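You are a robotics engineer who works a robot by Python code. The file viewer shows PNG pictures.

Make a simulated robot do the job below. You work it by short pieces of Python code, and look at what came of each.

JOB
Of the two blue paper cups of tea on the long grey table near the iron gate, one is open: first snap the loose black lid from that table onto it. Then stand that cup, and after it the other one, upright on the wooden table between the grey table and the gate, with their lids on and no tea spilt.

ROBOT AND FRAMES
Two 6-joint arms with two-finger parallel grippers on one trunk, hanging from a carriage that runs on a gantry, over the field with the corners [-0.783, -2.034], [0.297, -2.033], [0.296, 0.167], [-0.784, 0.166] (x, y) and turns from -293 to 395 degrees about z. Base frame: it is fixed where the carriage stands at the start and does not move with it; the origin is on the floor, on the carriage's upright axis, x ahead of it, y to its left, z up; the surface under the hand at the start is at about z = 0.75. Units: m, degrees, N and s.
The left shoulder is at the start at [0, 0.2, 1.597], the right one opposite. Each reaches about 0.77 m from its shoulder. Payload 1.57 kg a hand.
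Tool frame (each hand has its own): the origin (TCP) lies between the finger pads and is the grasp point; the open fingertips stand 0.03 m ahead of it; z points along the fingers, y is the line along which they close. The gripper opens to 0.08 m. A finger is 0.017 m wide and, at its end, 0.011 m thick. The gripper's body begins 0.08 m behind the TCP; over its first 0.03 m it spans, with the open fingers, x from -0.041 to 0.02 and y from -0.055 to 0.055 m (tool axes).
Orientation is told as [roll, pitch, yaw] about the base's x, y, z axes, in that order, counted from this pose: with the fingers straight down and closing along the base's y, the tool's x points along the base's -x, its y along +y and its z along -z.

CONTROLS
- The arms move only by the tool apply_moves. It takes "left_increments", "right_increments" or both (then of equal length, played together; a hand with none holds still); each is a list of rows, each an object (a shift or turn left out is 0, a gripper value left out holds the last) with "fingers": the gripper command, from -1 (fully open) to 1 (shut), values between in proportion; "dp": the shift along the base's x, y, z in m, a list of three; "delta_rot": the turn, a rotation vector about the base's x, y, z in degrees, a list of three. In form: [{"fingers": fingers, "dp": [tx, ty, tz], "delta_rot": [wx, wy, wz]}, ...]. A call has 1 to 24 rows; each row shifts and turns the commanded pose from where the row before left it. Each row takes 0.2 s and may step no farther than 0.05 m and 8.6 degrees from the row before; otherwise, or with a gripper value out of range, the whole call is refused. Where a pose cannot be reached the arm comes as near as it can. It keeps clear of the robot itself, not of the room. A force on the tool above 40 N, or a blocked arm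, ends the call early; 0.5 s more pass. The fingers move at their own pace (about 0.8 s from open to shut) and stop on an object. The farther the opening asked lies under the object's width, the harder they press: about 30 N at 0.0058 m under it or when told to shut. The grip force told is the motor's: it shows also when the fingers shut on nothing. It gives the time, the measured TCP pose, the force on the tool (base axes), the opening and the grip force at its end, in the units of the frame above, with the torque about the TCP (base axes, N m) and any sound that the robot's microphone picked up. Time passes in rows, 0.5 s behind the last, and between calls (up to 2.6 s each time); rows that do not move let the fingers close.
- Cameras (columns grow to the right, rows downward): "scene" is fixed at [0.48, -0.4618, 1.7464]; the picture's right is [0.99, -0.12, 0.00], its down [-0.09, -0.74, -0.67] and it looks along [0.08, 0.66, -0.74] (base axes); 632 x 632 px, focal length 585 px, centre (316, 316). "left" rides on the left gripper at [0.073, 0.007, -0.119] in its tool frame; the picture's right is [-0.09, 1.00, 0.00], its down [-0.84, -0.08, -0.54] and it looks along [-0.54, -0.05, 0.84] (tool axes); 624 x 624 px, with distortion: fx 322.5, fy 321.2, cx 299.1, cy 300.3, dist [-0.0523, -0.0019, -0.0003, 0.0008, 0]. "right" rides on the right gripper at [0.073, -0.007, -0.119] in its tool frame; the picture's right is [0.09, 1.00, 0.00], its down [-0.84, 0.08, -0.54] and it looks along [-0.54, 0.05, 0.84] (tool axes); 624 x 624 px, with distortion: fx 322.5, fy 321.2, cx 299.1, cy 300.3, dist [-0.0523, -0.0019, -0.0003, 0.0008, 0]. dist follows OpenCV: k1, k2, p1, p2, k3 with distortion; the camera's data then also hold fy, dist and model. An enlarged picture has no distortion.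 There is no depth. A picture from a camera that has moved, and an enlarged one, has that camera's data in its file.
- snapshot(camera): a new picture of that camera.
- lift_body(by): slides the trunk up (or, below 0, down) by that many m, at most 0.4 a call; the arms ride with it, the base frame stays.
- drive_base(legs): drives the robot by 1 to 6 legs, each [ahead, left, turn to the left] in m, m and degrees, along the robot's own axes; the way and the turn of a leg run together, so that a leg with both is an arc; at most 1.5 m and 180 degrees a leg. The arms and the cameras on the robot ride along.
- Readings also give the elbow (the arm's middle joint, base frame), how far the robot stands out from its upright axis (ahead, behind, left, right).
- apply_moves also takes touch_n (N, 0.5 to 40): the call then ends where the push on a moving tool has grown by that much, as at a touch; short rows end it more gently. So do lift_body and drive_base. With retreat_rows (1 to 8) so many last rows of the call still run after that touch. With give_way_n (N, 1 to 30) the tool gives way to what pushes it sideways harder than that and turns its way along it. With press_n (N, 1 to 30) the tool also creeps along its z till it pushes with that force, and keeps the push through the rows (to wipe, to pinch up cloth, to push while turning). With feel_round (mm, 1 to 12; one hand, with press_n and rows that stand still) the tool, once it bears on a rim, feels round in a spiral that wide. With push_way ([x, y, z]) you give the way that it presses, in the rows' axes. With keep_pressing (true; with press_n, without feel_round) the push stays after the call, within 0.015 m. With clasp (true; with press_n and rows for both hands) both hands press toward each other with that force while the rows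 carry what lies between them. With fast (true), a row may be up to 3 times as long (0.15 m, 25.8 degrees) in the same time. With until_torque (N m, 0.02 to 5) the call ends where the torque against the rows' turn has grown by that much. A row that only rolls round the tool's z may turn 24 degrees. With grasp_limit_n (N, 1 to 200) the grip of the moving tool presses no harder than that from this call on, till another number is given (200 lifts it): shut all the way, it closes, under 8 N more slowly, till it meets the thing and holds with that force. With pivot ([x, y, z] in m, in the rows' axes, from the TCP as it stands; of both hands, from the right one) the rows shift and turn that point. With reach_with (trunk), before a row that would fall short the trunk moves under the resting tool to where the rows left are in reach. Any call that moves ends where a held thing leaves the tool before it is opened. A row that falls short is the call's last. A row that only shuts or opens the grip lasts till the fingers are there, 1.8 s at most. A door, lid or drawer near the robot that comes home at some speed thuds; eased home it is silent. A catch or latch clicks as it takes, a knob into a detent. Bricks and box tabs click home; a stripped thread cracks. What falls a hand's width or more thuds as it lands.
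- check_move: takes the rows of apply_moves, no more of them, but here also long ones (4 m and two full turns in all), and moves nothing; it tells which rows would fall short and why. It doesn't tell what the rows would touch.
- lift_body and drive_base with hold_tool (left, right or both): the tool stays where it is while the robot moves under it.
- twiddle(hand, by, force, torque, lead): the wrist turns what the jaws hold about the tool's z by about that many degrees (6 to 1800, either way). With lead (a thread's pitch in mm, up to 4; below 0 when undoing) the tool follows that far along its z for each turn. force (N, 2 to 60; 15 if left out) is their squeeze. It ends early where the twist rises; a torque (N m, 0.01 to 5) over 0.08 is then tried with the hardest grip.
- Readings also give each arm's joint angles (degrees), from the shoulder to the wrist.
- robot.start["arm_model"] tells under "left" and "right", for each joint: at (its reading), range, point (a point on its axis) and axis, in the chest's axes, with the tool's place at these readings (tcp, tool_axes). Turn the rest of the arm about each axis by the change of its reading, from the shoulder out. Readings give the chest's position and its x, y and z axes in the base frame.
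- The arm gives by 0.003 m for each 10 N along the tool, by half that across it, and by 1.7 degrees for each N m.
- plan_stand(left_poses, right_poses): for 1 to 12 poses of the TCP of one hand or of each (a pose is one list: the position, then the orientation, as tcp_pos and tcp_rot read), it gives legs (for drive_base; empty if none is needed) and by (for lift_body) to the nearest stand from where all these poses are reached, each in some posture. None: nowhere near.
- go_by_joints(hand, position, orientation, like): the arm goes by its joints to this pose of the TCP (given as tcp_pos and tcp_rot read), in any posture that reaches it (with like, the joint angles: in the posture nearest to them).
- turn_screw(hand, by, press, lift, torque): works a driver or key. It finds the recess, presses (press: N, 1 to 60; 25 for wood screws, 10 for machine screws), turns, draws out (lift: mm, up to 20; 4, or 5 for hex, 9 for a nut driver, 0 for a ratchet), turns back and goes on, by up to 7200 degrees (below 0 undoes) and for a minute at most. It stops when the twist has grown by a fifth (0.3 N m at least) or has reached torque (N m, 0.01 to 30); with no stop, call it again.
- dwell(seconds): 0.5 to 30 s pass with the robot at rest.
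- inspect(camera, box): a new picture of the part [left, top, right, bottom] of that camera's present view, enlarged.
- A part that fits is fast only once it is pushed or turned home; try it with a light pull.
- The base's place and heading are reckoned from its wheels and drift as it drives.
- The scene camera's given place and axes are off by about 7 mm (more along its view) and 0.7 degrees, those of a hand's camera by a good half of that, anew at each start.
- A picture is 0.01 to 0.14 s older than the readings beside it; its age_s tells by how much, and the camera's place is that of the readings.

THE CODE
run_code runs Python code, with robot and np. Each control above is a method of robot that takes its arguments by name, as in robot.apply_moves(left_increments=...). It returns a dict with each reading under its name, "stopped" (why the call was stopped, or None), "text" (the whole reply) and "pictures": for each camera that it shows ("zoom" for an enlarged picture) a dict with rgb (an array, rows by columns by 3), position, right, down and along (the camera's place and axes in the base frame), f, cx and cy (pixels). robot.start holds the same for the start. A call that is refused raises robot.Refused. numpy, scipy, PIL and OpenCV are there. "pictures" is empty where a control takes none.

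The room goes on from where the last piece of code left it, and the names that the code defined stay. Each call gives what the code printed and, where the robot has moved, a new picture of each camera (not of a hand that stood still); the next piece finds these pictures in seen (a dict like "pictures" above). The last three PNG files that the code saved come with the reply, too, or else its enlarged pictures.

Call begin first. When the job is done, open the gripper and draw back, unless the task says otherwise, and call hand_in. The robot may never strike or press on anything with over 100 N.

Request:
begin()

```text
The code runs in /workdir/runs/start0.
time_s: 0.0
left_tcp_pos: [0.3866, 0.2739, 0.9991]
left_tcp_rot: [0.0, 0.0, 0.0]
left_wrist_force: [-0.4, 0.5, -1.1]
left_ft_torque: [0.02, -0.01, 0.01]
left_width: 0.08
left_grip_force: 0.1
left_joint angles: [11.0, 40.1, 0.0, 14.8, 0.0, -55.0, -11.0]
left_elbow: [0.2194, 0.2416, 1.3891]
right_tcp_pos: [0.3929, -0.0669, 1.0221]
right_tcp_rot: [-0.1, 0.0, 0.0]
right_wrist_force: [0.4, 1.0, 0.0]
right_ft_torque: [-0.02, 0.01, 0.02]
right_width: 0.0803
right_grip_force: 0.0
right_joint angles: [-18.7, 45.6, 0.0, 9.4, 0.0, -55.0, 18.7]
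right_elbow: [0.229, -0.1254, 1.4095]
trunk travel left (down, up): [-0.596, 0.04]
robot x, y, heading: [0.0015, 0.0005, 0.2]
stands out: [0.439, 0.094, 0.33, 0.28]
chest position: [0.0005, -0.0004, 1.5964]
chest axes: [[1.0, 0.0, 0.0], [0.0, 1.0, 0.0], [0.0, 0.0, 1.0]]
at 0 s; pictures: scene, right, left
```

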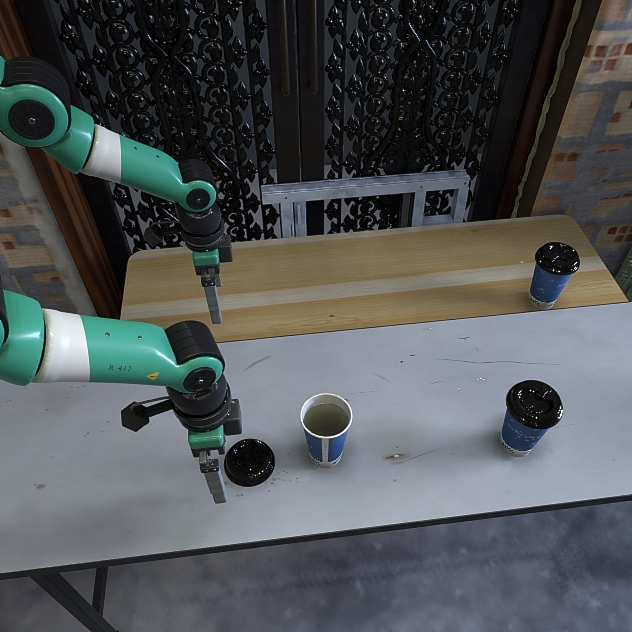

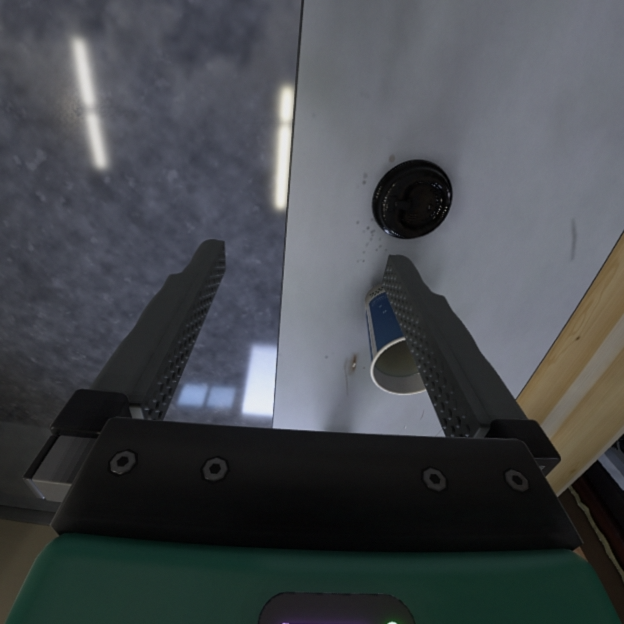

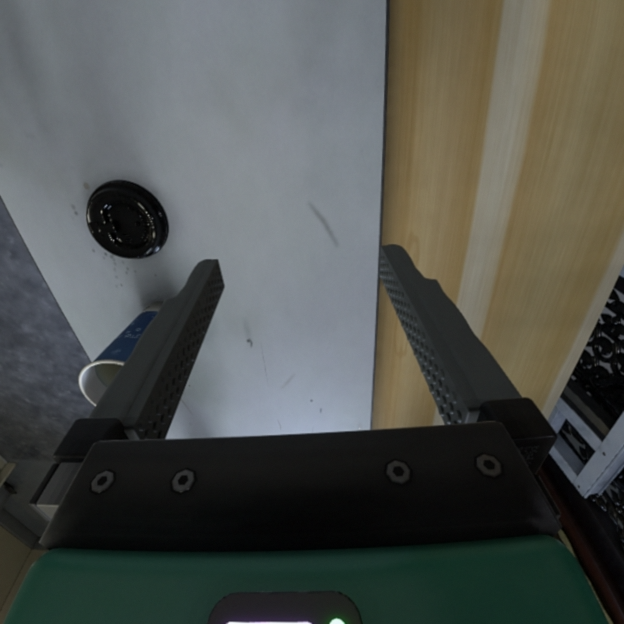

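```python
import json
from PIL import Image
print(robot.start.keys())
for k,v in robot.start['pictures'].items():
    print(k,{a:(b if a!='rgb' else b.shape) for a,b in v.items()})
print(robot.start['arm_model'])
r=robot.inspect(camera='scene',box=[200,370,380,520]); Image.fromarray(r['pictures']['zoom']['rgb']).save('a.png')
print(r['text'])
r=robot.inspect(camera='scene',box=[470,350,600,480]); Image.fromarray(r['pictures']['zoom']['rgb']).save('b.png')
r=robot.inspect(camera='scene',box=[490,210,632,350]); Image.fromarray(r['pictures']['zoom']['rgb']).save('c.png')
```

```text
dict_keys(['stopped', 'text', 'time_s', 'left_tcp_pos', 'left_tcp_rot', 'left_wrist_force', 'left_ft_torque', 'left_width', 'left_grip_force', 'left_joint angles', 'left_elbow', 'right_tcp_pos', 'right_tcp_rot', 'right_wrist_force', 'right_ft_torque', 'right_width', 'right_grip_force', 'right_joint angles', 'right_elbow', 'trunk travel left (down, up)', 'robot x, y, heading', 'stands out', 'chest position', 'chest axes', 'pictures', 'arm_model'])
scene {'position': array([ 0.48  , -0.4618,  1.7464]), 'right': array([ 0.9925, -0.1219,  0.    ]), 'down': array([-0.0906, -0.7372, -0.6695]), 'along': array([ 0.0816,  0.6645, -0.7428]), 'f': 585.0, 'cx': 316.0, 'cy': 316.0, 'age_s': 0.04, 'rgb': (632, 632, 3)}
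right {'position': array([ 0.3173, -0.0755,  1.1402]), 'right': array([-0.0919,  0.9957, -0.0014]), 'down': array([0.8367, 0.078 , 0.5421]), 'along': array([ 0.5398,  0.0486, -0.8403]), 'f': 322.5, 'cx': 299.1, 'cy': 300.3, 'fy': 321.2, 'dist': array([-0.0523, -0.0019, -0.0003,  0.0008,  0.    ]), 'model': 'radial', 'age_s': 0.042, 'rgb': (624, 624, 3)}
left {'position': array([0.314 , 0.2808, 1.1192]), 'right': array([ 9.140e-02,  9.958e-01, -5.000e-04]), 'down': array([ 0.8367, -0.0766,  0.5422]), 'along': array([ 0.5399, -0.05  , -0.8402]), 'f': 322.5, 'cx': 299.1, 'cy': 300.3, 'fy': 321.2, 'dist': array([-0.0523, -0.0019, -0.0003,  0.0008,  0.    ]), 'model': 'radial', 'age_s': 0.024, 'rgb': (624, 624, 3)}
{'left': {'at': [10.98, 40.14, 0.0, 14.83, 0.0, -55.0, -10.98], 'range': [[-107.0, 107.0], [-66.0, 124.0], [0.0, 0.0], [2.0, 147.0], [-164.0, 164.0], [-55.0, 115.0], [-172.0, 172.0]], 'point': [[0.0, 0.1996, 0.0952], [0.0, 0.1996, 0.0], [0.0575, 0.2107, -0.0694], [0.2168, 0.2416, -0.21], [0.2584, 0.2497, -0.2806], [0.3869, 0.2746, -0.3723], [0.3869, 0.2746, -0.4423]], 'axis': [[0.0, 0.0, 1.0], [0.1905, -0.9817, 0.0], [0.0, 0.0, 0.0], [0.1905, -0.9817, 0.0], [-0.8038, -0.156, 0.5741], [0.1904, -0.9817, -0.0001], [0.0006, 0.0001, 1.0]], 'slides': [False, False, False, False, False, False, False], 'tcp': [0.3868, 0.2746, -0.5973], 'tool_axes': [[-1.0, 0.0, 0.0006], [0.0, 1.0, -0.0001], [-0.0006, -0.0001, -1.0]]}, 'right': {'at': [-18.72, 45.63, 0.0, 9.39, 0.01, -55.0, 18.71], 'range': [[-107.0, 107.0], [-66.0, 124.0], [0.0, 0.0], [2.0, 147.0], [-164.0, 164.0], [-55.0, 115.0], [-172.0, 172.0]], 'point': [[0.0, -0.1996, 0.0952], [0.0, -0.1996, 0.0], [0.0615, -0.1787, -0.0635], [0.2272, -0.1226, -0.1879], [0.2675, -0.1089, -0.2584], [0.3915, -0.0669, -0.35], [0.3916, -0.0669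, -0.42]], 'axis': [[0.0, 0.0, -1.0], [0.3209, -0.9471, 0.0], [0.0, 0.0, 0.0], [0.3209, -0.9471, 0.0], [0.7761, 0.263, -0.5732], [0.3208, -0.9471, -0.0001], [0.0004, 0.0003, -1.0]], 'slides': [False, False, False, False, False, False, False], 'tcp': [0.3916, -0.0668, -0.575], 'tool_axes': [[-1.0, -0.0001, -0.0004], [-0.0001, 1.0, 0.0003], [0.0004, 0.0003, -1.0]]}}
3.51 times; it has an f, cx and cy of its own
at 0 s; pictures: a.png, b.png, c.png
```

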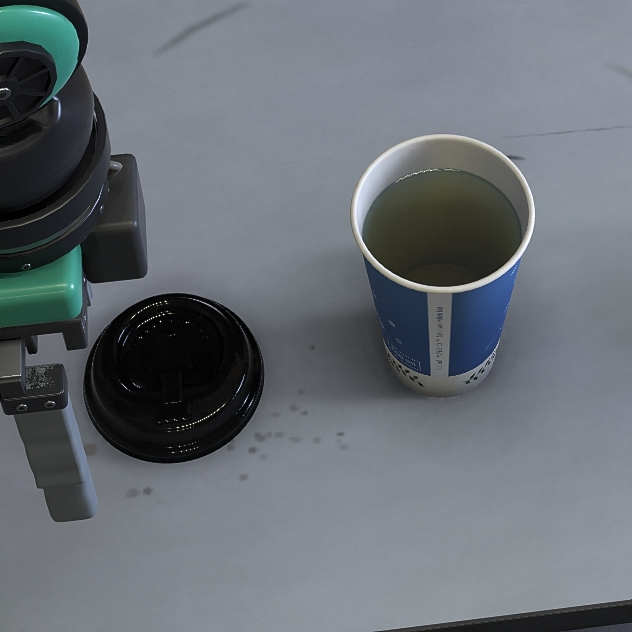

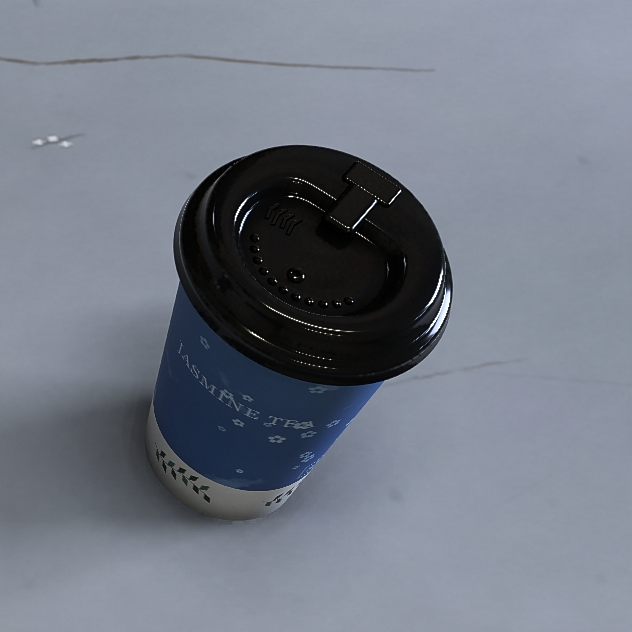

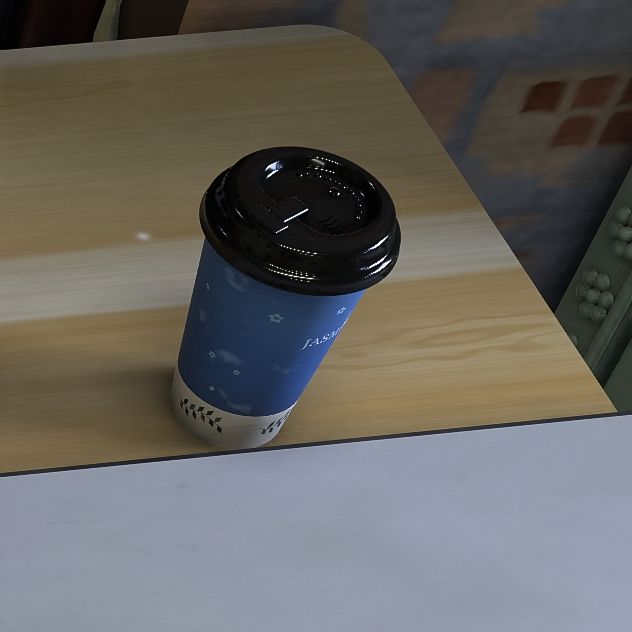

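```python
import cv2
from scipy.spatial.transform import Rotation as Rot
np.set_printoptions(precision=4,suppress=True,linewidth=150)
def ray(c,u,v):
    if 'dist' in c and c.get('dist') is not None:
        K=np.array([[c['f'],0,c['cx']],[0,c.get('fy',c['f']),c['cy']],[0,0,1.]])
        p=cv2.undistortPoints(np.array([[[u,v]]],float),K,np.array(c['dist'],float))[0,0]
    else:
        p=((u-c['cx'])/c['f'],(v-c['cy'])/c.get('fy',c['f']))
    d=np.array(c['along'])+p[0]*np.array(c['right'])+p[1]*np.array(c['down'])
    return np.array(c['position'],float),d/np.linalg.norm(d)
def onz(c,u,v,z):
    o,d=ray(c,u,v); return o+d*(z-o[2])/d[2]
def tri(*obs):
    A=np.zeros((3,3));b=np.zeros(3);R=[ray(*o) for o in obs]
    for o,d in R:
        M=np.eye(3)-np.outer(d,d);A+=M;b+=M@o
    p=np.linalg.solve(A,b)
    return p,[float(np.linalg.norm(np.cross(p-o,d))) for o,d in R]
def proj(c,P):
    P=np.atleast_2d(P)-np.array(c['position'])
    x=P@np.array(c['right']);y=P@np.array(c['down']);z=P@np.array(c['along'])
    x=x/z;y=y/z
    if c.get('dist') is not None:
        k1,k2,p1,p2,k3=c['dist'];r2=x*x+y*y;k=1+k1*r2+k2*r2*r2
        x,y=x*k+2*p1*x*y+p2*(r2+2*x*x),y*k+p1*(r2+2*y*y)+2*p2*x*y
    return np.c_[c['f']*x+c['cx'],c.get('fy',c['f'])*y+c['cy']]
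S=robot.start['pictures']
sc,L,Rr=S['scene'],S['left'],S['right']
print('lid',tri((sc,249.5,462),(L,127,219),(Rr,412.5,199)))
print('mark',tri((sc,257,362),(L,324,224),(Rr,574,240)))
print('mark2',tri((sc,394,457),(Rr,353,366)))
for z in (0.75,):
    for n,p in dict(lid=(249.5,463),cupbase=(325,456),cup2base=(517,445),near1=(0,573),near2=(632,494),far1=(220,343),far2=(632,303),woodfarL=(130,253),woodfarR=(570,215),woodR=(628,302),woodL=(120,318),cup3=(541,298)).items():
        print(n,onz(sc,*p,z))
for z in (0.85,0.87,0.88,0.89,0.9):
    a=onz(sc,200+351/3.511,370+213/3.511,z);b=onz(sc,200+536/3.511,370+213/3.511,z)
    print(z,(a+b)/2,np.linalg.norm(a-b))
a=onz(sc,200+84/3.511,370+378/3.511,.755);b=onz(sc,200+264/3.511,370+378/3.511,.755)
print((a+b)/2,np.linalg.norm(a-b))
r=robot.inspect(camera='right',box=[350,135,475,260]); Image.fromarray(r['pictures']['zoom']['rgb']).save('a.png')
r=robot.inspect(camera='left',box=[65,155,190,280]); Image.fromarray(r['pictures']['zoom']['rgb']).save('b.png')
```

```text
lid (array([0.4151, 0.0708, 0.757 ]), [0.007756435701991344, 0.0014889604631980588, 0.00737318887027338])
mark (array([0.443 , 0.3005, 0.7576]), [0.007589812282603824, 0.0029145755960932503, 0.006988964298996586])
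mark2 (array([0.6899, 0.0513, 0.7526]), [0.00374004834257417, 0.003740048342574128])
lid [0.421  0.0775 0.75  ]
cupbase [0.563  0.0747 0.75  ]
cup2base [0.9306 0.053  0.75  ]
near1 [ 0.005  -0.0712  0.75  ]
near2 [ 1.1013 -0.0677  0.75  ]
far1 [0.3699 0.3759 0.75  ]
far2 [1.3283 0.3801 0.75  ]
woodfarL [0.1469 0.7009 0.75  ]
woodfarR [1.3191 0.712  0.75  ]
woodR [1.3206 0.3843 0.75  ]
woodL [0.144  0.4781 0.75  ]
cup3 [1.1231 0.4216 0.75  ]
0.85 [0.5634 0.0693 0.85  ] 0.09237247107479726
0.87 [0.5616 0.0575 0.87  ] 0.09031150563359251
0.88 [0.5606 0.0515 0.88  ] 0.08928102291299014
0.89 [0.5597 0.0456 0.89  ] 0.08825054019238787
0.9 [0.5588 0.0397 0.9   ] 0.08722005747178538
[0.42   0.0454 0.755 ] 0.0936388586825028
at 0 s; pictures: a.png, b.png
```

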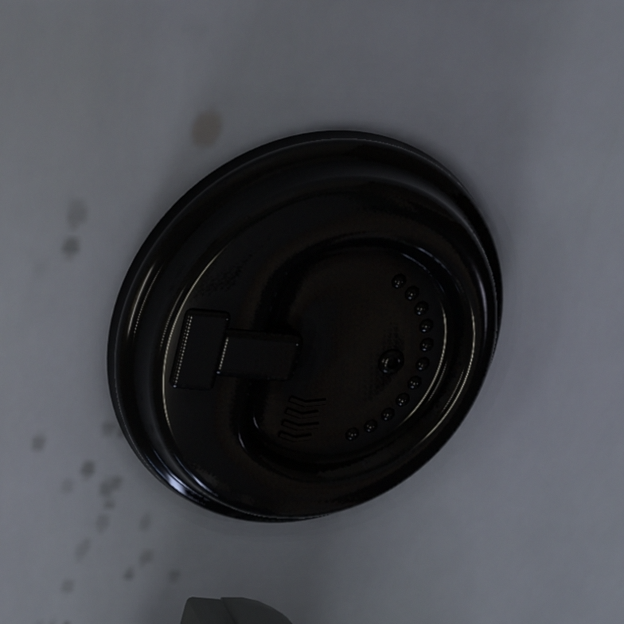

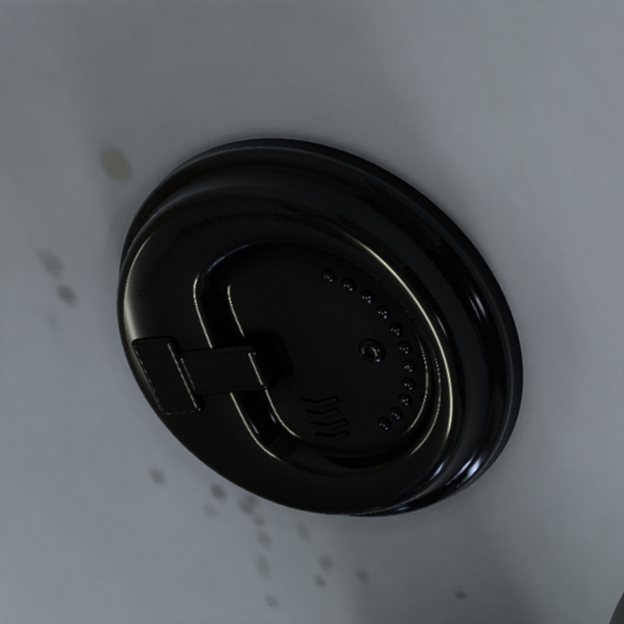

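```python
R0=np.diag([-1.,1,-1])
def rpy2R(r): return Rot.from_euler('xyz',r,degrees=True).as_matrix()@R0
def R2rpy(R): return Rot.from_matrix(R@R0.T).as_euler('xyz',degrees=True)
st=dict(robot.start)
def upd(r):
    for k,v in r.items():
        if k not in('pictures',): st[k]=v
    return r
def pose(h): return np.array(st[h+'_tcp_pos'],float),rpy2R(st[h+'_tcp_rot'])
def brief(h=None):
    for hh in ([h] if h else ['left','right']):
        print(hh,'pos',st[hh+'_tcp_pos'],'rot',st[hh+'_tcp_rot'],'F',st[hh+'_wrist_force'],'T',st[hh+'_ft_torque'],'w',st[hh+'_width'],'gf',st[hh+'_grip_force'],'q',st[hh+'_joint angles'])
    print('stopped:',st['stopped'],'t',st['time_s'],'chest',st['chest position'],'base',st['robot x, y, heading'])
def mkrows(p0,Ra,p1,Rb,step=0.03,dstep=6,smooth=False,nmin=1):
    dp=np.array(p1)-p0; rv=Rot.from_matrix(Rb@Ra.T).as_rotvec(degrees=True)
    n=max(nmin,int(np.ceil(max(np.linalg.norm(dp)/step,np.linalg.norm(rv)/dstep)*(1.57 if smooth else 1))))
    s=np.linspace(0,1,n+1)
    if smooth: s=(1-np.cos(np.pi*s))/2
    return [dict(dp=(dp*d).tolist(),delta_rot=(rv*d).tolist()) for d in np.diff(s)]
def goto(h,p=None,rpy=None,R=None,step=0.03,dstep=6,smooth=False,check=True,fingers=None,**kw):
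    p0,Ra=pose(h)
    p1=p0 if p is None else np.array(p,float)
    Rb=R if R is not None else (Ra if rpy is None else rpy2R(rpy))
    rows=mkrows(p0,Ra,p1,Rb,step,dstep,smooth)
    if fingers is not None: rows[0]['fingers']=fingers
    for i in range(0,len(rows),24):
        r=upd(robot.apply_moves(**{h+'_increments':rows[i:i+24]},**kw))
        if r['stopped']: print('STOP',r['stopped']); break
    return r
def chk(h,p=None,rpy=None,R=None,n=8):
    p0,Ra=pose(h)
    p1=p0 if p is None else np.array(p,float)
    Rb=R if R is not None else (Ra if rpy is None else rpy2R(rpy))
    rows=mkrows(p0,Ra,p1,Rb,10,1000,False,n)
    return robot.check_move(**{h+'_increments':rows})['text']
def save(c,n): Image.fromarray(c['rgb']).save(n)
AM=robot.start['arm_model']
def fk(h,q):
    m=AM[h];T=np.eye(4);pts=[]
    for i in range(7):
        a=np.array(m['axis'][i]);p=np.array(m['point'][i])
        pts.append((T@np.r_[p,1])[:3])
        if np.linalg.norm(a)<.5: continue
        Rm=Rot.from_rotvec(a/np.linalg.norm(a)*np.radians(q[i]-m['at'][i])).as_matrix()
        M=np.eye(4);M[:3,:3]=Rm;M[:3,3]=p-Rm@p;T=T@M
    return (T@np.r_[m['tcp'],1])[:3],T[:3,:3]@np.array(m['tool_axes']).T,np.array(pts)
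from scipy.optimize import least_squares
def ik(h,p,R,chest,heading=0,q0=None,tries=6):
    Rc=Rot.from_euler('z',heading,degrees=True).as_matrix()
    pl=Rc.T@(np.array(p)-chest);Rl=Rc.T@R
    idx=[0,1,3,4,5,6];rg=np.array(AM[h]['range'])[idx]
    def f(x):
        q=np.zeros(7);q[idx]=x;a,B,_=fk(h,q)
        return np.r_[(a-pl)*100,Rot.from_matrix(B@Rl.T).as_rotvec()*20]
    rng=np.random.default_rng(0);best=None
    for t in range(tries):
        x0=np.array(q0 if q0 is not None else [0,20,0,40,0,0,0],float)[idx] if t==0 else rng.uniform(rg[:,0],rg[:,1])*0.6+0.2*(rg[:,0]+rg[:,1])
        x0=np.clip(x0,rg[:,0]+.01,rg[:,1]-.01)
        s=least_squares(f,x0,bounds=(rg[:,0],rg[:,1]),max_nfev=60)
        if best is None or s.cost<best.cost: best=s
        if s.cost<1e-3: break
    q=np.zeros(7);q[idx]=best.x
    return q,best.cost
print(chk('right',[0.40,0.07,0.88],[0,0,0]))
print(chk('left',[0.33,0.36,1.02],[0,0,0]))
for p in ([0.418,0.072,0.78],[0.563,0.07,0.90]):
  for h in('left','right'):
    for cz in (1.596,1.5,1.45,1.4):
        print(h,p,cz,*ik(h,p,R0,np.array([0,0,cz]),tries=1))
```

```text
right hand would fall short: row 1, 2, 3, 4, 5, 6, 7, 8 (row 1: joint 5 at its end (1 is at the shoulder); short by 0.022 m and 0.0 degrees; no clear posture reaches the last pose from here; with reach_with the robot looks for a place from which the rows are in reach)
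left hand would fall short: row 2, 3, 4, 5, 6, 7, 8 (row 2: joint 3 at its end (1 is at the shoulder); short by 0.014 m and 0.0 degrees; no clear posture reaches the last pose from here; it does with the tool turned by [21.0, -21.0, 0.0] degrees about the base axes; with reach_with the robot looks for a place from which the rows are in reach)
left [0.418, 0.072, 0.78] 1.596 [-16.9642  25.8944   0.      14.3974   0.0016 -24.8693  16.9644] 151.93940521973917
left [0.418, 0.072, 0.78] 1.5 [-16.9657  31.5025   0.      14.4005   0.0022 -33.3637  16.9651] 51.10135660961463
left [0.418, 0.072, 0.78] 1.45 [-16.9666  35.3452   0.      14.397    0.0023 -39.9211  16.9657] 22.552346530866448
left [0.418, 0.072, 0.78] 1.4 [-16.9675  39.858    0.      14.3964   0.002  -48.0395  16.9665] 6.853003183332042
right [0.418, 0.072, 0.78] 1.596 [-33.0092  29.0442   0.      14.378   -0.0177 -25.0031  33.0334] 213.83893987500988
right [0.418, 0.072, 0.78] 1.5 [-33.009   34.4756   0.      14.3769  -0.0113 -32.4348  33.026 ] 92.87797028514294
right [0.418, 0.072, 0.78] 1.45 [-33.0086  38.0597   0.      14.3769  -0.008  -37.957   33.0217] 53.532103161207004
right [0.418, 0.072, 0.78] 1.4 [-33.0083  42.2254   0.      14.377   -0.0054 -44.7702  33.0178] 27.45263449875644
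left [0.563, 0.07, 0.9] 1.596 [-12.9555  39.4051   0.      14.3973   0.0035 -32.9953  12.9538] 143.89335695157425
left [0.563, 0.07, 0.9] 1.5 [-12.9561  46.5293   0.      14.3991   0.0046 -43.1025  12.9532] 65.82089017876841
left [0.563, 0.07, 0.9] 1.45 [-12.9567  50.8934   0.      14.399    0.0041 -49.6644  12.954 ] 41.56466549749361
left [0.563, 0.07, 0.9] 1.4 [-12.9572  56.3381   0.      12.2939   0.0038 -55.      12.9545] 25.516397585968047
right [0.563, 0.07, 0.9] 1.596 [-25.5846  41.1525   0.      14.3774  -0.0122 -31.8515  25.6042] 200.5796721584128
right [0.563, 0.07, 0.9] 1.5 [-25.5844  47.8515   0.      14.3755  -0.008  -40.5498  25.599 ] 107.22364168159876
right [0.563, 0.07, 0.9] 1.45 [-25.5842  51.9264   0.      14.3735  -0.006  -46.198   25.5964] 75.73694321675933
right [0.563, 0.07, 0.9] 1.4 [-25.584   56.3486   0.      14.3779  -0.0044 -52.451   25.5939] 53.28113848988274
at 0 s; pictures: scene
```

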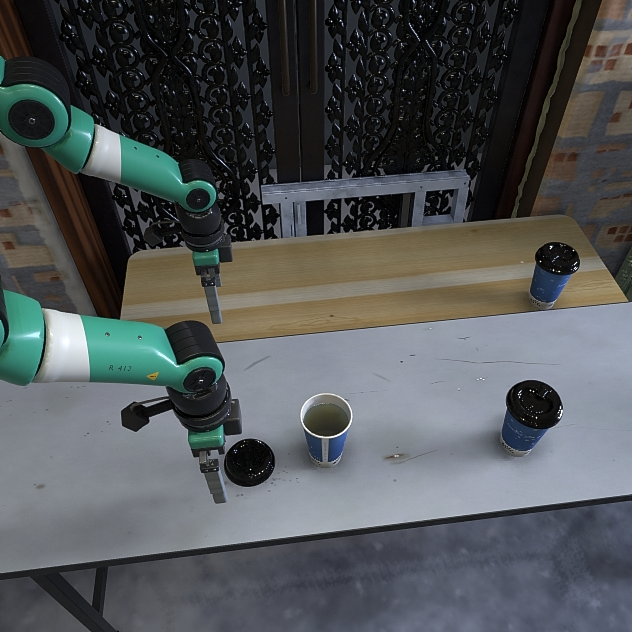

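```python
def plane(c,p,q):
    o,a=ray(c,*p);_,b=ray(c,*q);n=np.cross(a,b);n/=np.linalg.norm(n);return n,n@o
def line2(pl1,pl2,x):
    A=np.array([pl1[0],pl2[0],[1,0,0]]);return np.linalg.solve(A,[pl1[1],pl2[1],x])
# wooden far edge
a=plane(sc,(140,250),(555,215));b=plane(L,(623,268),(549,415))
print('wood far',line2(a,b,0.6),line2(a,b,0.9))
a=plane(sc,(220,342),(630,303));b=plane(L,(388,5),(372,425))
print('grey far',line2(a,b,0.4),line2(a,b,0.7))
a=plane(sc,(5,573),(630,495));b=plane(L,(2,200),(92,360))
print('grey near',line2(a,b,0.4),line2(a,b,0.7))
Z={}
for n,cam,box in (('lid','scene',[197,410,302,515]),('cup','scene',[274,378,379,483]),('cup2','scene',[478,366,583,471]),('cup3','scene',[500,224,605,329])):
    Z[n]=robot.inspect(camera=cam,box=box)['pictures']['zoom']
save(Z['lid'],'a.png');save(Z['cup'],'b.png');save(Z['cup2'],'c.png')
```

```text
wood far [0.6    0.3654 1.0446] [0.9    0.2969 1.1046]
grey far [0.4    0.3613 0.7708] [0.7    0.3624 0.7702]
grey near [ 0.4    -0.0741  0.7577] [ 0.7    -0.0733  0.7578]
at 0 s; pictures: a.png, b.png, c.png
```

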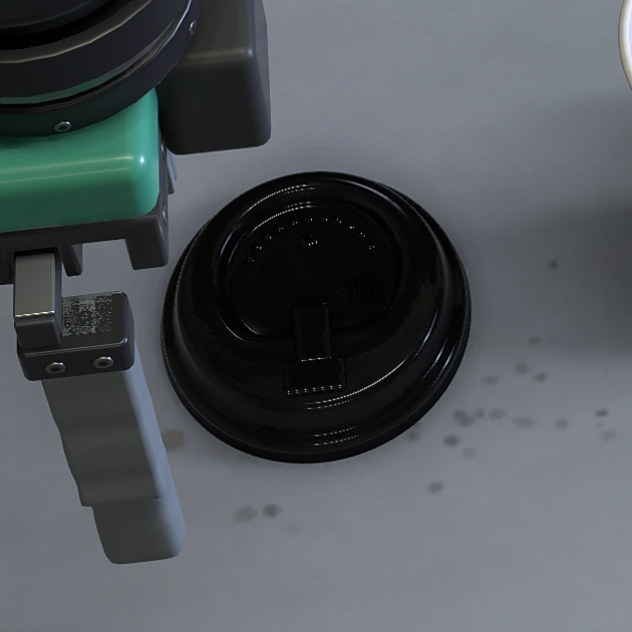

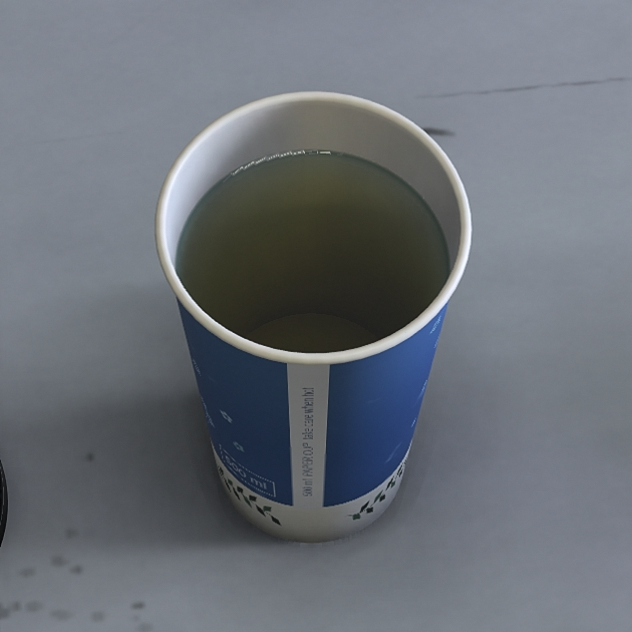

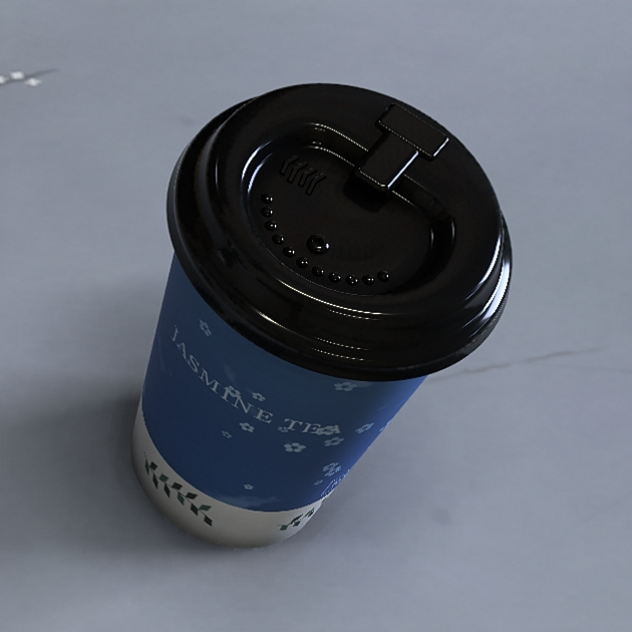

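```python
r=upd(robot.drive_base(legs=[[0.27,0.03,0]]));print(r['text'])
```

```text
time_s: 2.1
left_tcp_pos: [0.6553, 0.3055, 1.0002]
left_tcp_rot: [0.0, 0.1, 0.0]
left_wrist_force: [1.3, -0.3, -0.5]
left_ft_torque: [0.01, -0.01, -0.04]
left_width: 0.08
left_grip_force: 0.1
left_joint angles: [11.0, 40.1, 0.0, 14.8, 0.0, -55.0, -11.0]
left_elbow: [0.489, 0.2707, 1.385]
right_tcp_pos: [0.6613, -0.0363, 1.0208]
right_tcp_rot: [-0.1, 0.0, 0.0]
right_wrist_force: [-0.3, -0.2, -0.8]
right_ft_torque: [0.02, 0.01, -0.02]
right_width: 0.0803
right_grip_force: 0.1
right_joint angles: [-18.7, 45.6, 0.0, 9.4, 0.0, -55.0, 18.7]
right_elbow: [0.4947, -0.0911, 1.408]
trunk travel left (down, up): [-0.596, 0.04]
robot x, y, heading: [0.2686, 0.0274, 0.0]
stands out: [0.439, 0.094, 0.33, 0.28]
chest position: [0.2693, 0.0299, 1.5974]
chest axes: [[1.0, 0.0, 0.0], [0.0, 1.0, 0.0], [0.0, 0.0, 1.0]]
at 2 s; pictures: scene, right, left
```

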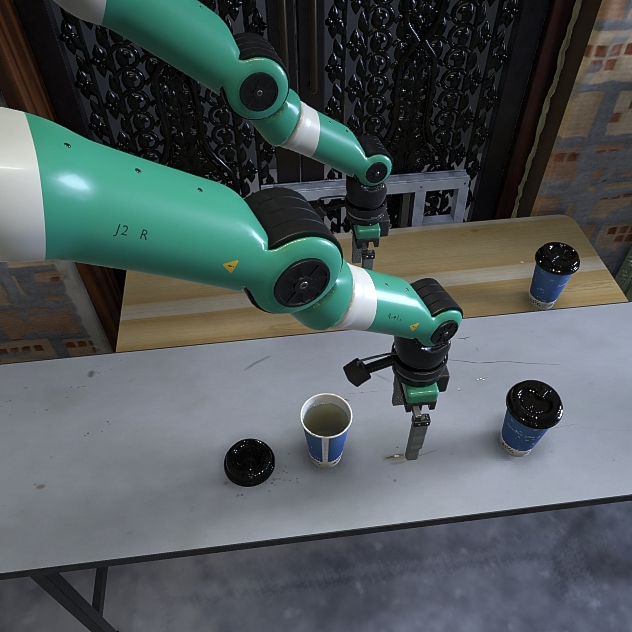

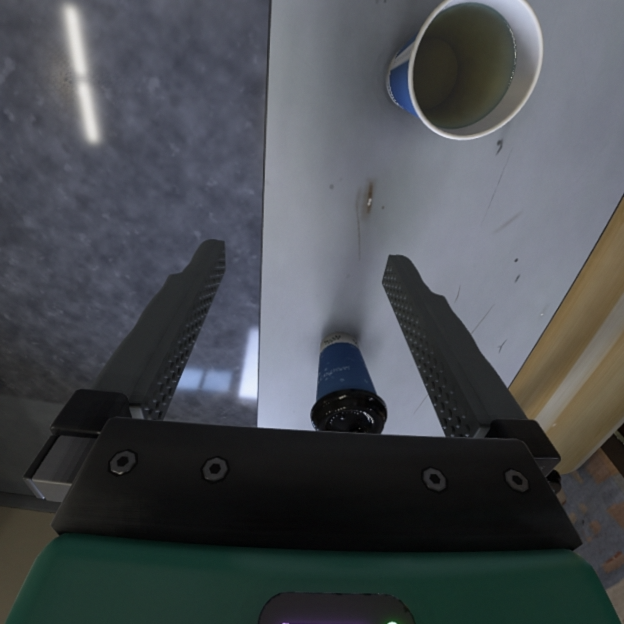

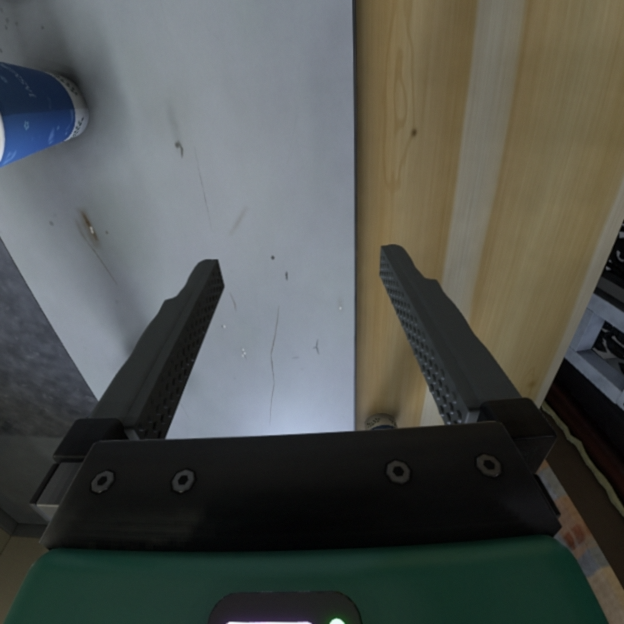

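```python
S2=dict(seen)
L2,R2=S2['left'],S2['right']
print('knot',tri((L2,414,132),(sc,332,316)))
print('dot',tri((L2,273,257.5),(R2,516,260.5)),tri((L2,273,257.5),(sc,402,361.5)))
print('mark',tri((L2,179,148),(R2,500,146),(L,249,342)))
for z in (0.70,0.72,0.75):
    print(z,onz(L2,622,200,z),onz(L2,545,395,z),onz(sc,300,237,z),onz(sc,540,216,z))
for cz in (1.3,1.25,1.2,1.15):
    print(cz,*ik('right',[0.76,0.0,0.86],rpy2R([0,-75,15]),np.array([0.27,0.03,cz]),tries=2))
print(rpy2R([0,-75,15]))
```

```text
knot (array([0.6239, 0.4262, 0.7487]), [0.002179877652335201, 0.00217987765233509])
dot (array([0.7448, 0.2628, 0.759 ]), [0.0016611409162415646, 0.0016611409162418363]) (array([0.7483, 0.2641, 0.7647]), [0.003941549274605922, 0.0039415492746057885])
mark (array([0.6112, 0.1812, 0.7587]), [0.0022296704308353526, 0.0018796824468809582, 0.0011124671660781038])
0.7 [0.7277 0.7385 0.7   ] [1.12   0.7539 0.7   ] [0.587  0.7691 0.7   ] [1.2745 0.7769 0.7   ]
0.72 [0.7207 0.7181 0.72  ] [1.0944 0.7327 0.72  ] [0.5849 0.7455 0.72  ] [1.2594 0.7532 0.72  ]
0.75 [0.7103 0.6875 0.75  ] [1.0559 0.701  0.75  ] [0.5819 0.7102 0.75  ] [1.2366 0.7177 0.75  ]
1.3 [-22.0188   9.2491   0.      67.0502 101.737    6.9239 -99.9901] 2.801384855809118e-28
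1.25 [-22.0207   6.4466   0.      83.2571 -24.9283 -16.2648  25.876 ] 1.3016049831434655e-22
1.2 [-22.023    6.0622   0.      95.8491 -14.6646 -27.8025  14.8636] 9.792960492455747e-21
1.15 [-22.0238   7.6544   0.     106.0486 -10.7421 -39.3143  10.1804] 1.424372953763473e-24
[[-0.25   -0.2588  0.933 ]
 [-0.067   0.9659  0.25  ]
 [-0.9659  0.     -0.2588]]
at 2 s; pictures: none, as the robot has not moved
```

```python
ch=np.array(st['chest position'])
for q in ([0,45,0,110,0,-55,0],[20,30,0,110,0,-50,0],[0,35,0,125,0,-55,0]):
    p,R,pts=fk('left',q);print(q,p+ch,R2rpy(R),pts[3]+ch)
for cz in (1.45,1.4,1.35,1.3):
    print(cz,*ik('right',[0.81,0.0,0.90],rpy2R([0,-60,20]),np.array([0.27,0.03,cz]),tries=2))
print(chk('left',[0.78,0.30,1.35],[0,-70,0]))
print(chk('right',[0.81,0.0,1.16],[0,-60,20]))
```

```text
[0, 45, 0, 110, 0, -55, 0] [0.8583 0.2295 1.6448] [ 179.9906  -80.0048 -179.9877] [0.5071 0.2294 1.4069]
[20, 30, 0, 110, 0, -50, 0] [0.8163 0.4286 1.5104] [ 25.4521 -89.9946  -5.4498] [0.4389 0.2911 1.3518]
[0, 35, 0, 125, 0, -55, 0] [0.7996 0.2295 1.6361] [ 179.9941  -75.0048 -179.9911] [0.4704 0.2294 1.3685]
1.45 [-16.3406  34.9887   0.      14.3671 -18.9363   8.4789  16.7842] 4.500682049867335
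1.4 [-16.0849  30.3595   0.      30.6923  71.7803  -3.5688 -73.7027] 6.941140198051371e-28
1.35 [-16.0861  21.9653   0.      59.1919   9.2924 -21.4789 -10.6125] 2.0190880771102365e-25
1.3 [-16.0857  19.8793   0.      74.8102   5.9328 -34.8989  -6.8275] 1.2381471669572404e-18
left hand would fall short: row 1, 2, 3, 4, 5, 6, 7, 8 (row 1: joint 5 at its end (1 is at the shoulder); short by 0.046 m and 8.0 degrees; no clear posture reaches the last pose from here; it does with the tool turned by [-5.0, 0.0, -14.0] degrees about the base axes; with reach_with the robot looks for a place from which the rows are in reach)
right hand would fall short: row 1, 2, 3, 4, 5, 6, 7, 8 (row 1: joint 3 at its end (1 is at the shoulder); short by 0.02 m and 6.0 degrees; another posture of the arm reaches the last pose; with reach_with the robot looks for a place from which the rows are in reach)
at 2 s; pictures: scene
```

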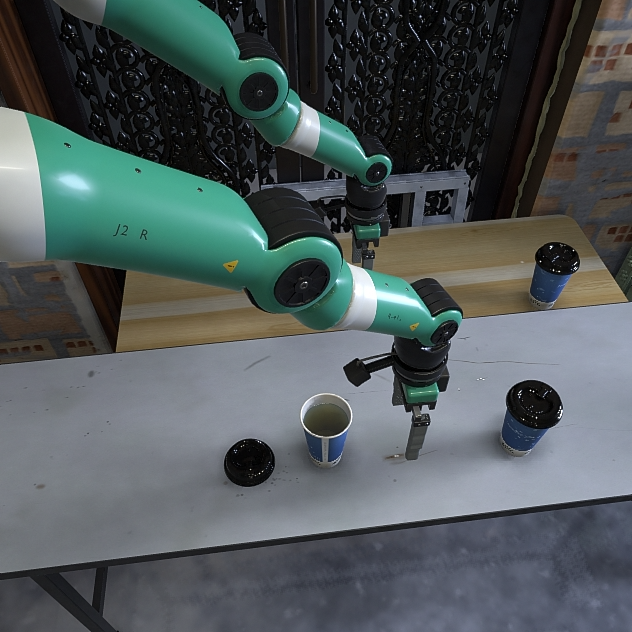

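```python
def chest():
    return np.array(st['chest position'],float),np.array(st['chest axes'],float).T
def heading():
    _,Rc=chest();return np.degrees(np.arctan2(Rc[1,0],Rc[0,0]))
def qpose(h,q):
    c,Rc=chest();p,R,pts=fk(h,q);return c+Rc@p,Rc@R
def gojoints(h,q):
    p,R=qpose(h,q)
    r=upd(robot.go_by_joints(hand=h,position=p.tolist(),orientation=R2rpy(R).tolist(),like=[float(x) for x in q]));return r
gojoints('left',[10,20,0,90,0,-40,0]);brief('left')
gojoints('right',[-16,22,0,60,9,-21,-10]);brief('right')
```

```text
left pos [0.8404, 0.3297, 1.2963] rot [0.2, -69.7, 10.1] F [-0.4, -0.7, -0.6] T [-0.02, -0.02, 0.02] w 0.08 gf 0.1 q [9.8, 20.2, 0.0, 89.9, -0.6, -40.4, 0.6]
stopped: None t 4.6 chest [0.2698, 0.03, 1.5974] base [0.2691, 0.0275, 0.0]
right pos [0.8143, -0.0001, 1.155] rot [-0.1, -61.0, 19.7] F [-0.7, 0.5, -0.2] T [0.01, -0.04, -0.06] w 0.0803 gf 0.0 q [-16.1, 22.1, 0.0, 60.3, 7.8, -21.6, -9.0]
stopped: None t 6.6 chest [0.2694, 0.0305, 1.5974] base [0.2691, 0.0275, 0.0]
at 7 s; pictures: scene, right, left
```

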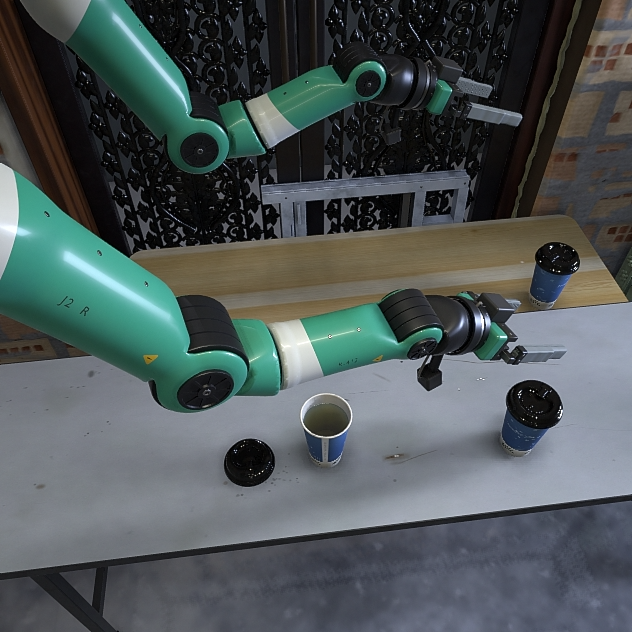

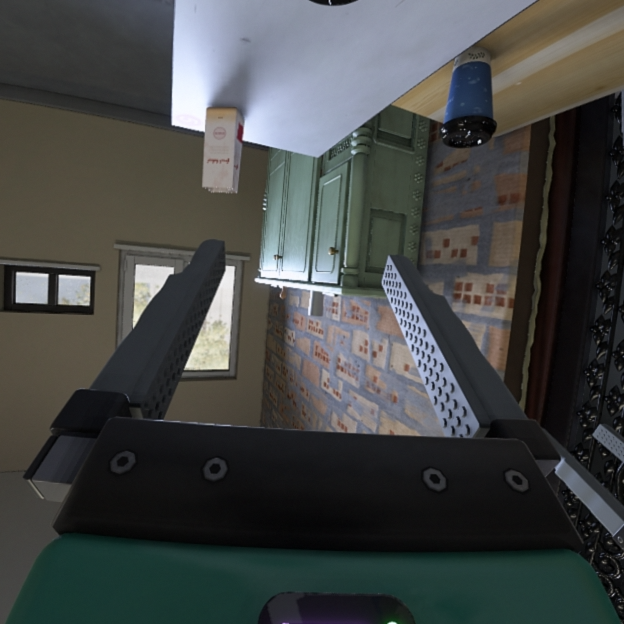

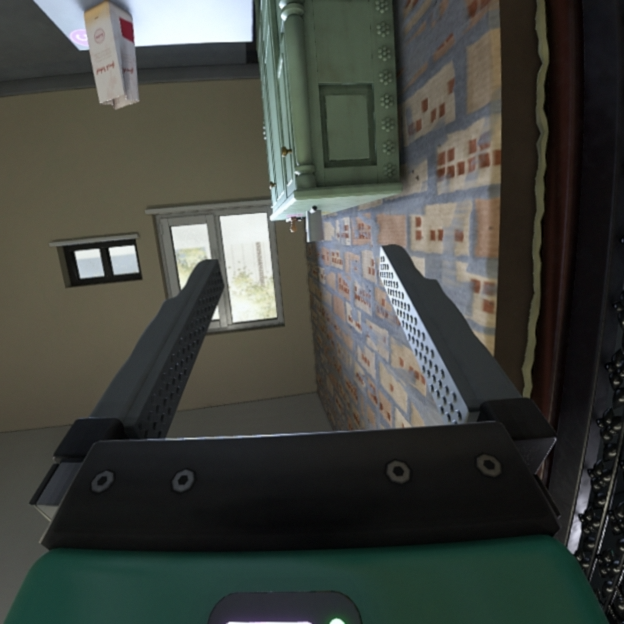

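```python
upd(robot.lift_body(by=-0.25));brief()
V1=robot.snapshot(camera='right')['pictures']['right']
print(V1['position'],proj(V1,[0.925,0.055,0.89]))
u,v=proj(V1,[0.925,0.055,0.87])[0]
V1z=robot.inspect(camera='right',box=[u-75,v-75,u+75,v+75])['pictures']['zoom'];save(V1z,'a.png')
```

```text
left pos [0.8405, 0.3303, 1.0467] rot [0.2, -69.9, 10.2] F [0.6, 0.3, 0.3] T [0.01, 0.0, 0.0] w 0.08 gf 0.0 q [9.8, 20.1, 0.0, 90.1, -0.6, -40.4, 0.6]
right pos [0.8136, -0.0004, 0.9062] rot [-0.1, -61.1, 19.5] F [0.1, 0.5, -1.2] T [0.02, 0.01, 0.0] w 0.0803 gf 0.0 q [-16.1, 22.1, 0.0, 60.0, 8.0, -21.2, -9.2]
stopped: None t 10.2 chest [0.2694, 0.0296, 1.3487] base [0.2691, 0.0275, 0.0]
[ 0.6848 -0.056   0.8987] [[315.5072 269.0335]]
at 10 s; pictures: scene, right, left, a.png
```

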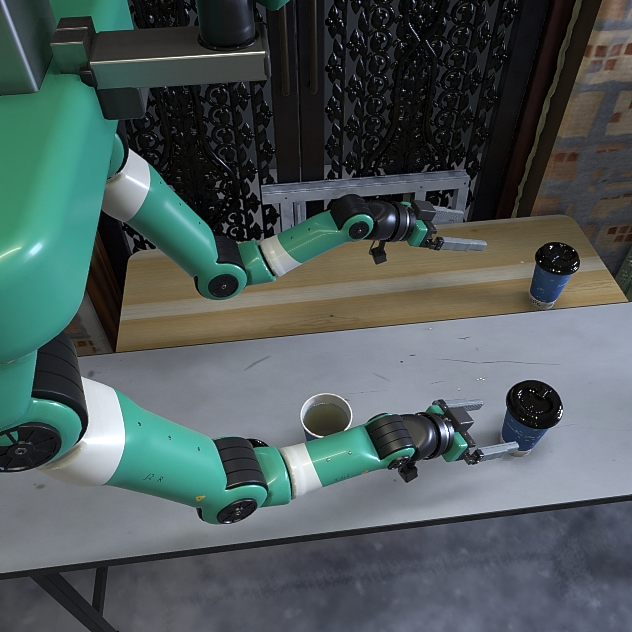

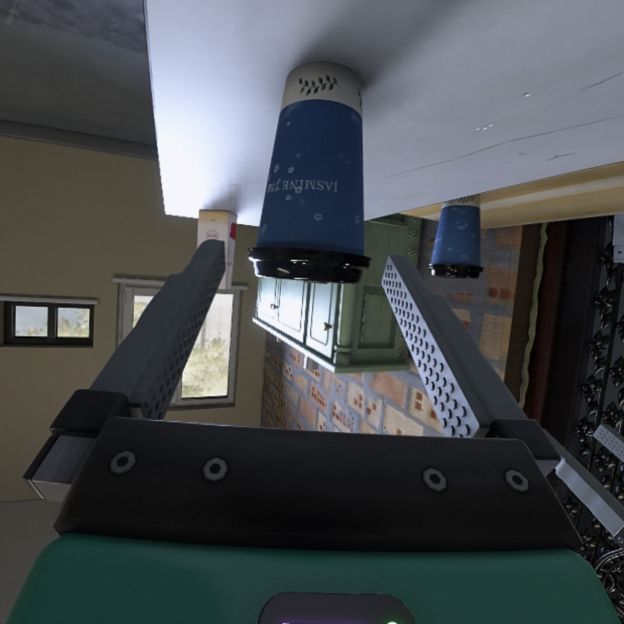

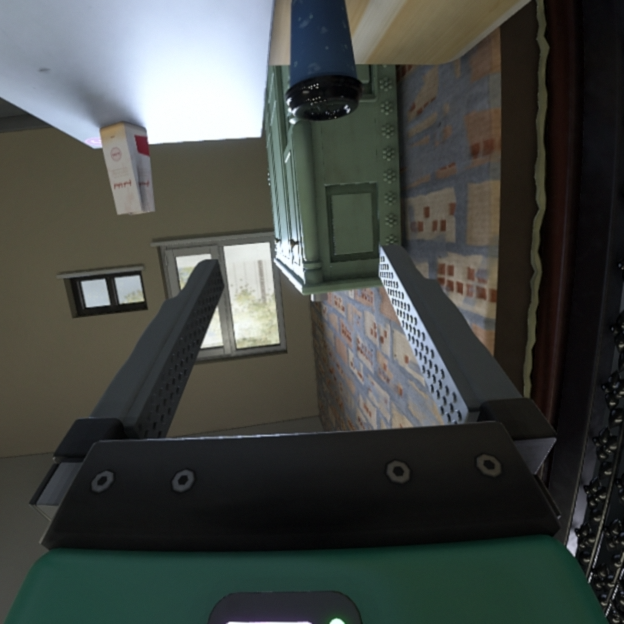

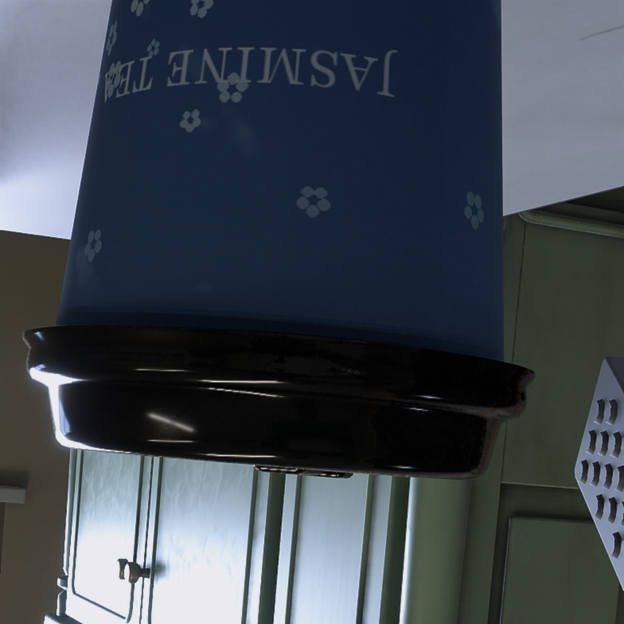

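```python
from PIL import ImageDraw
# the lid's plug and the vent dot as matched points
def bearing(c,p,q):
    o,a=ray(c,*p);_,b=ray(c,*q)
    a1=np.arctan2(a[1],a[0]);b1=np.arctan2(b[1],b[0]);return o,(a1+b1)/2,abs(a1-b1)/2
o,az,ha=bearing(V1z,(22,333),(536,375));print(o,np.degrees(az),np.sin(ha))
for z in (0.88,0.885,0.89,0.9):
    a=onz(Z['cup2'],167,215,z);b=onz(Z['cup2'],514,250,z);m=(a+b)/2
    d=np.linalg.norm(m[:2]-o[:2]);print(z,m,np.linalg.norm(a-b),'dist',d,'diam',2*d*np.sin(ha),'az',np.degrees(np.arctan2(*(m-o)[[1,0]])))
# base of the cup on the table, right camera
for z in (0.75,0.755,0.76): print(z,onz(V1,326,60,z))
def sideview(c,axis_xy,z0,z1,half=0.06,res=0.0002,gamma=1.0):
    o=np.array(c['position']);d=np.r_[np.array(axis_xy)-o[:2],0];d/=np.linalg.norm(d);rt=np.array([d[1],-d[0],0])
    xs=np.arange(-half,half,res);zs=np.arange(z1,z0,-res)
    X,Zz=np.meshgrid(xs,zs);P=np.r_[axis_xy,0]+X[...,None]*rt+Zz[...,None]*np.array([0,0,1.])
    uv=proj(c,P.reshape(-1,3)).reshape(*X.shape,2).astype(np.float32)
    im=cv2.remap(c['rgb'],uv[...,0],uv[...,1],cv2.INTER_CUBIC)
    im=(255*(im/255.)**gamma).astype(np.uint8)
    return im
def ticks(im,x0,y0,res,sy=-1,every=0.01):
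    I=Image.fromarray(im);D=ImageDraw.Draw(I)
    h,w=im.shape[:2]
    for x in np.arange(np.ceil(x0/every)*every,x0+w*res,every):
        u=(x-x0)/res;D.line([u,0,u,8],fill='yellow');D.text((u-8,10),'%d'%round(x*1000),fill='yellow')
    lo,hi=sorted([y0,y0+sy*h*res])
    for y in np.arange(np.ceil(lo/every)*every,hi,every):
        v=(y-y0)/res*sy;D.line([0,v,8,v],fill='yellow');D.text((10,v-5),'%d'%round(y*1000),fill='yellow')
    return I
```

```text
[ 0.6848 -0.056   0.8987] 23.530352040821384 0.19013184014209442
0.88 [0.93   0.0588 0.88  ] 0.09885123408709082 dist 0.27077928606241863 diam 0.10296752786282047 az 25.089489589907473
0.885 [0.9274 0.0558 0.885 ] 0.09828076297624655 dist 0.2671581088762581 diam 0.10159052569904993 az 24.742110626909678
0.89 [0.9248 0.0528 0.89  ] 0.09771029186540238 dist 0.26354702176601585 diam 0.1002173604246824 az 24.38519875962279
0.9 [0.9196 0.0468 0.9   ] 0.09656934964371386 dist 0.2563568221544563 diam 0.09748318865841284 az 23.641282829392598
0.75 [0.8873 0.0324 0.75  ]
0.755 [0.8805 0.0294 0.755 ]
0.76 [0.8737 0.0264 0.76  ]
at 10 s; pictures: none, as the robot has not moved
```

```python
ax2=o[:2]+0.247*np.array([np.cos(az),np.sin(az)]);print(ax2)
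zl=robot.inspect(camera='right',box=[240,235,310,305])['pictures']['zoom']
zr=robot.inspect(camera='right',box=[310,235,380,305])['pictures']['zoom']
im=sideview(V1z,ax2,0.865,0.915,half=0.055,res=0.0001,gamma=0.6)
ticks(im,-0.055,0.915,0.0001,every=0.005).save('a.png')
zc=robot.inspect(camera='right',box=[190,50,430,290])['pictures']['zoom']
im=sideview(zc,ax2,0.73,0.915,half=0.06,res=0.0002,gamma=0.7)
ticks(im,-0.06,0.915,0.0002).save('b.png')
```

```text
[0.9113 0.0426]
at 10 s; pictures: a.png, b.png
```

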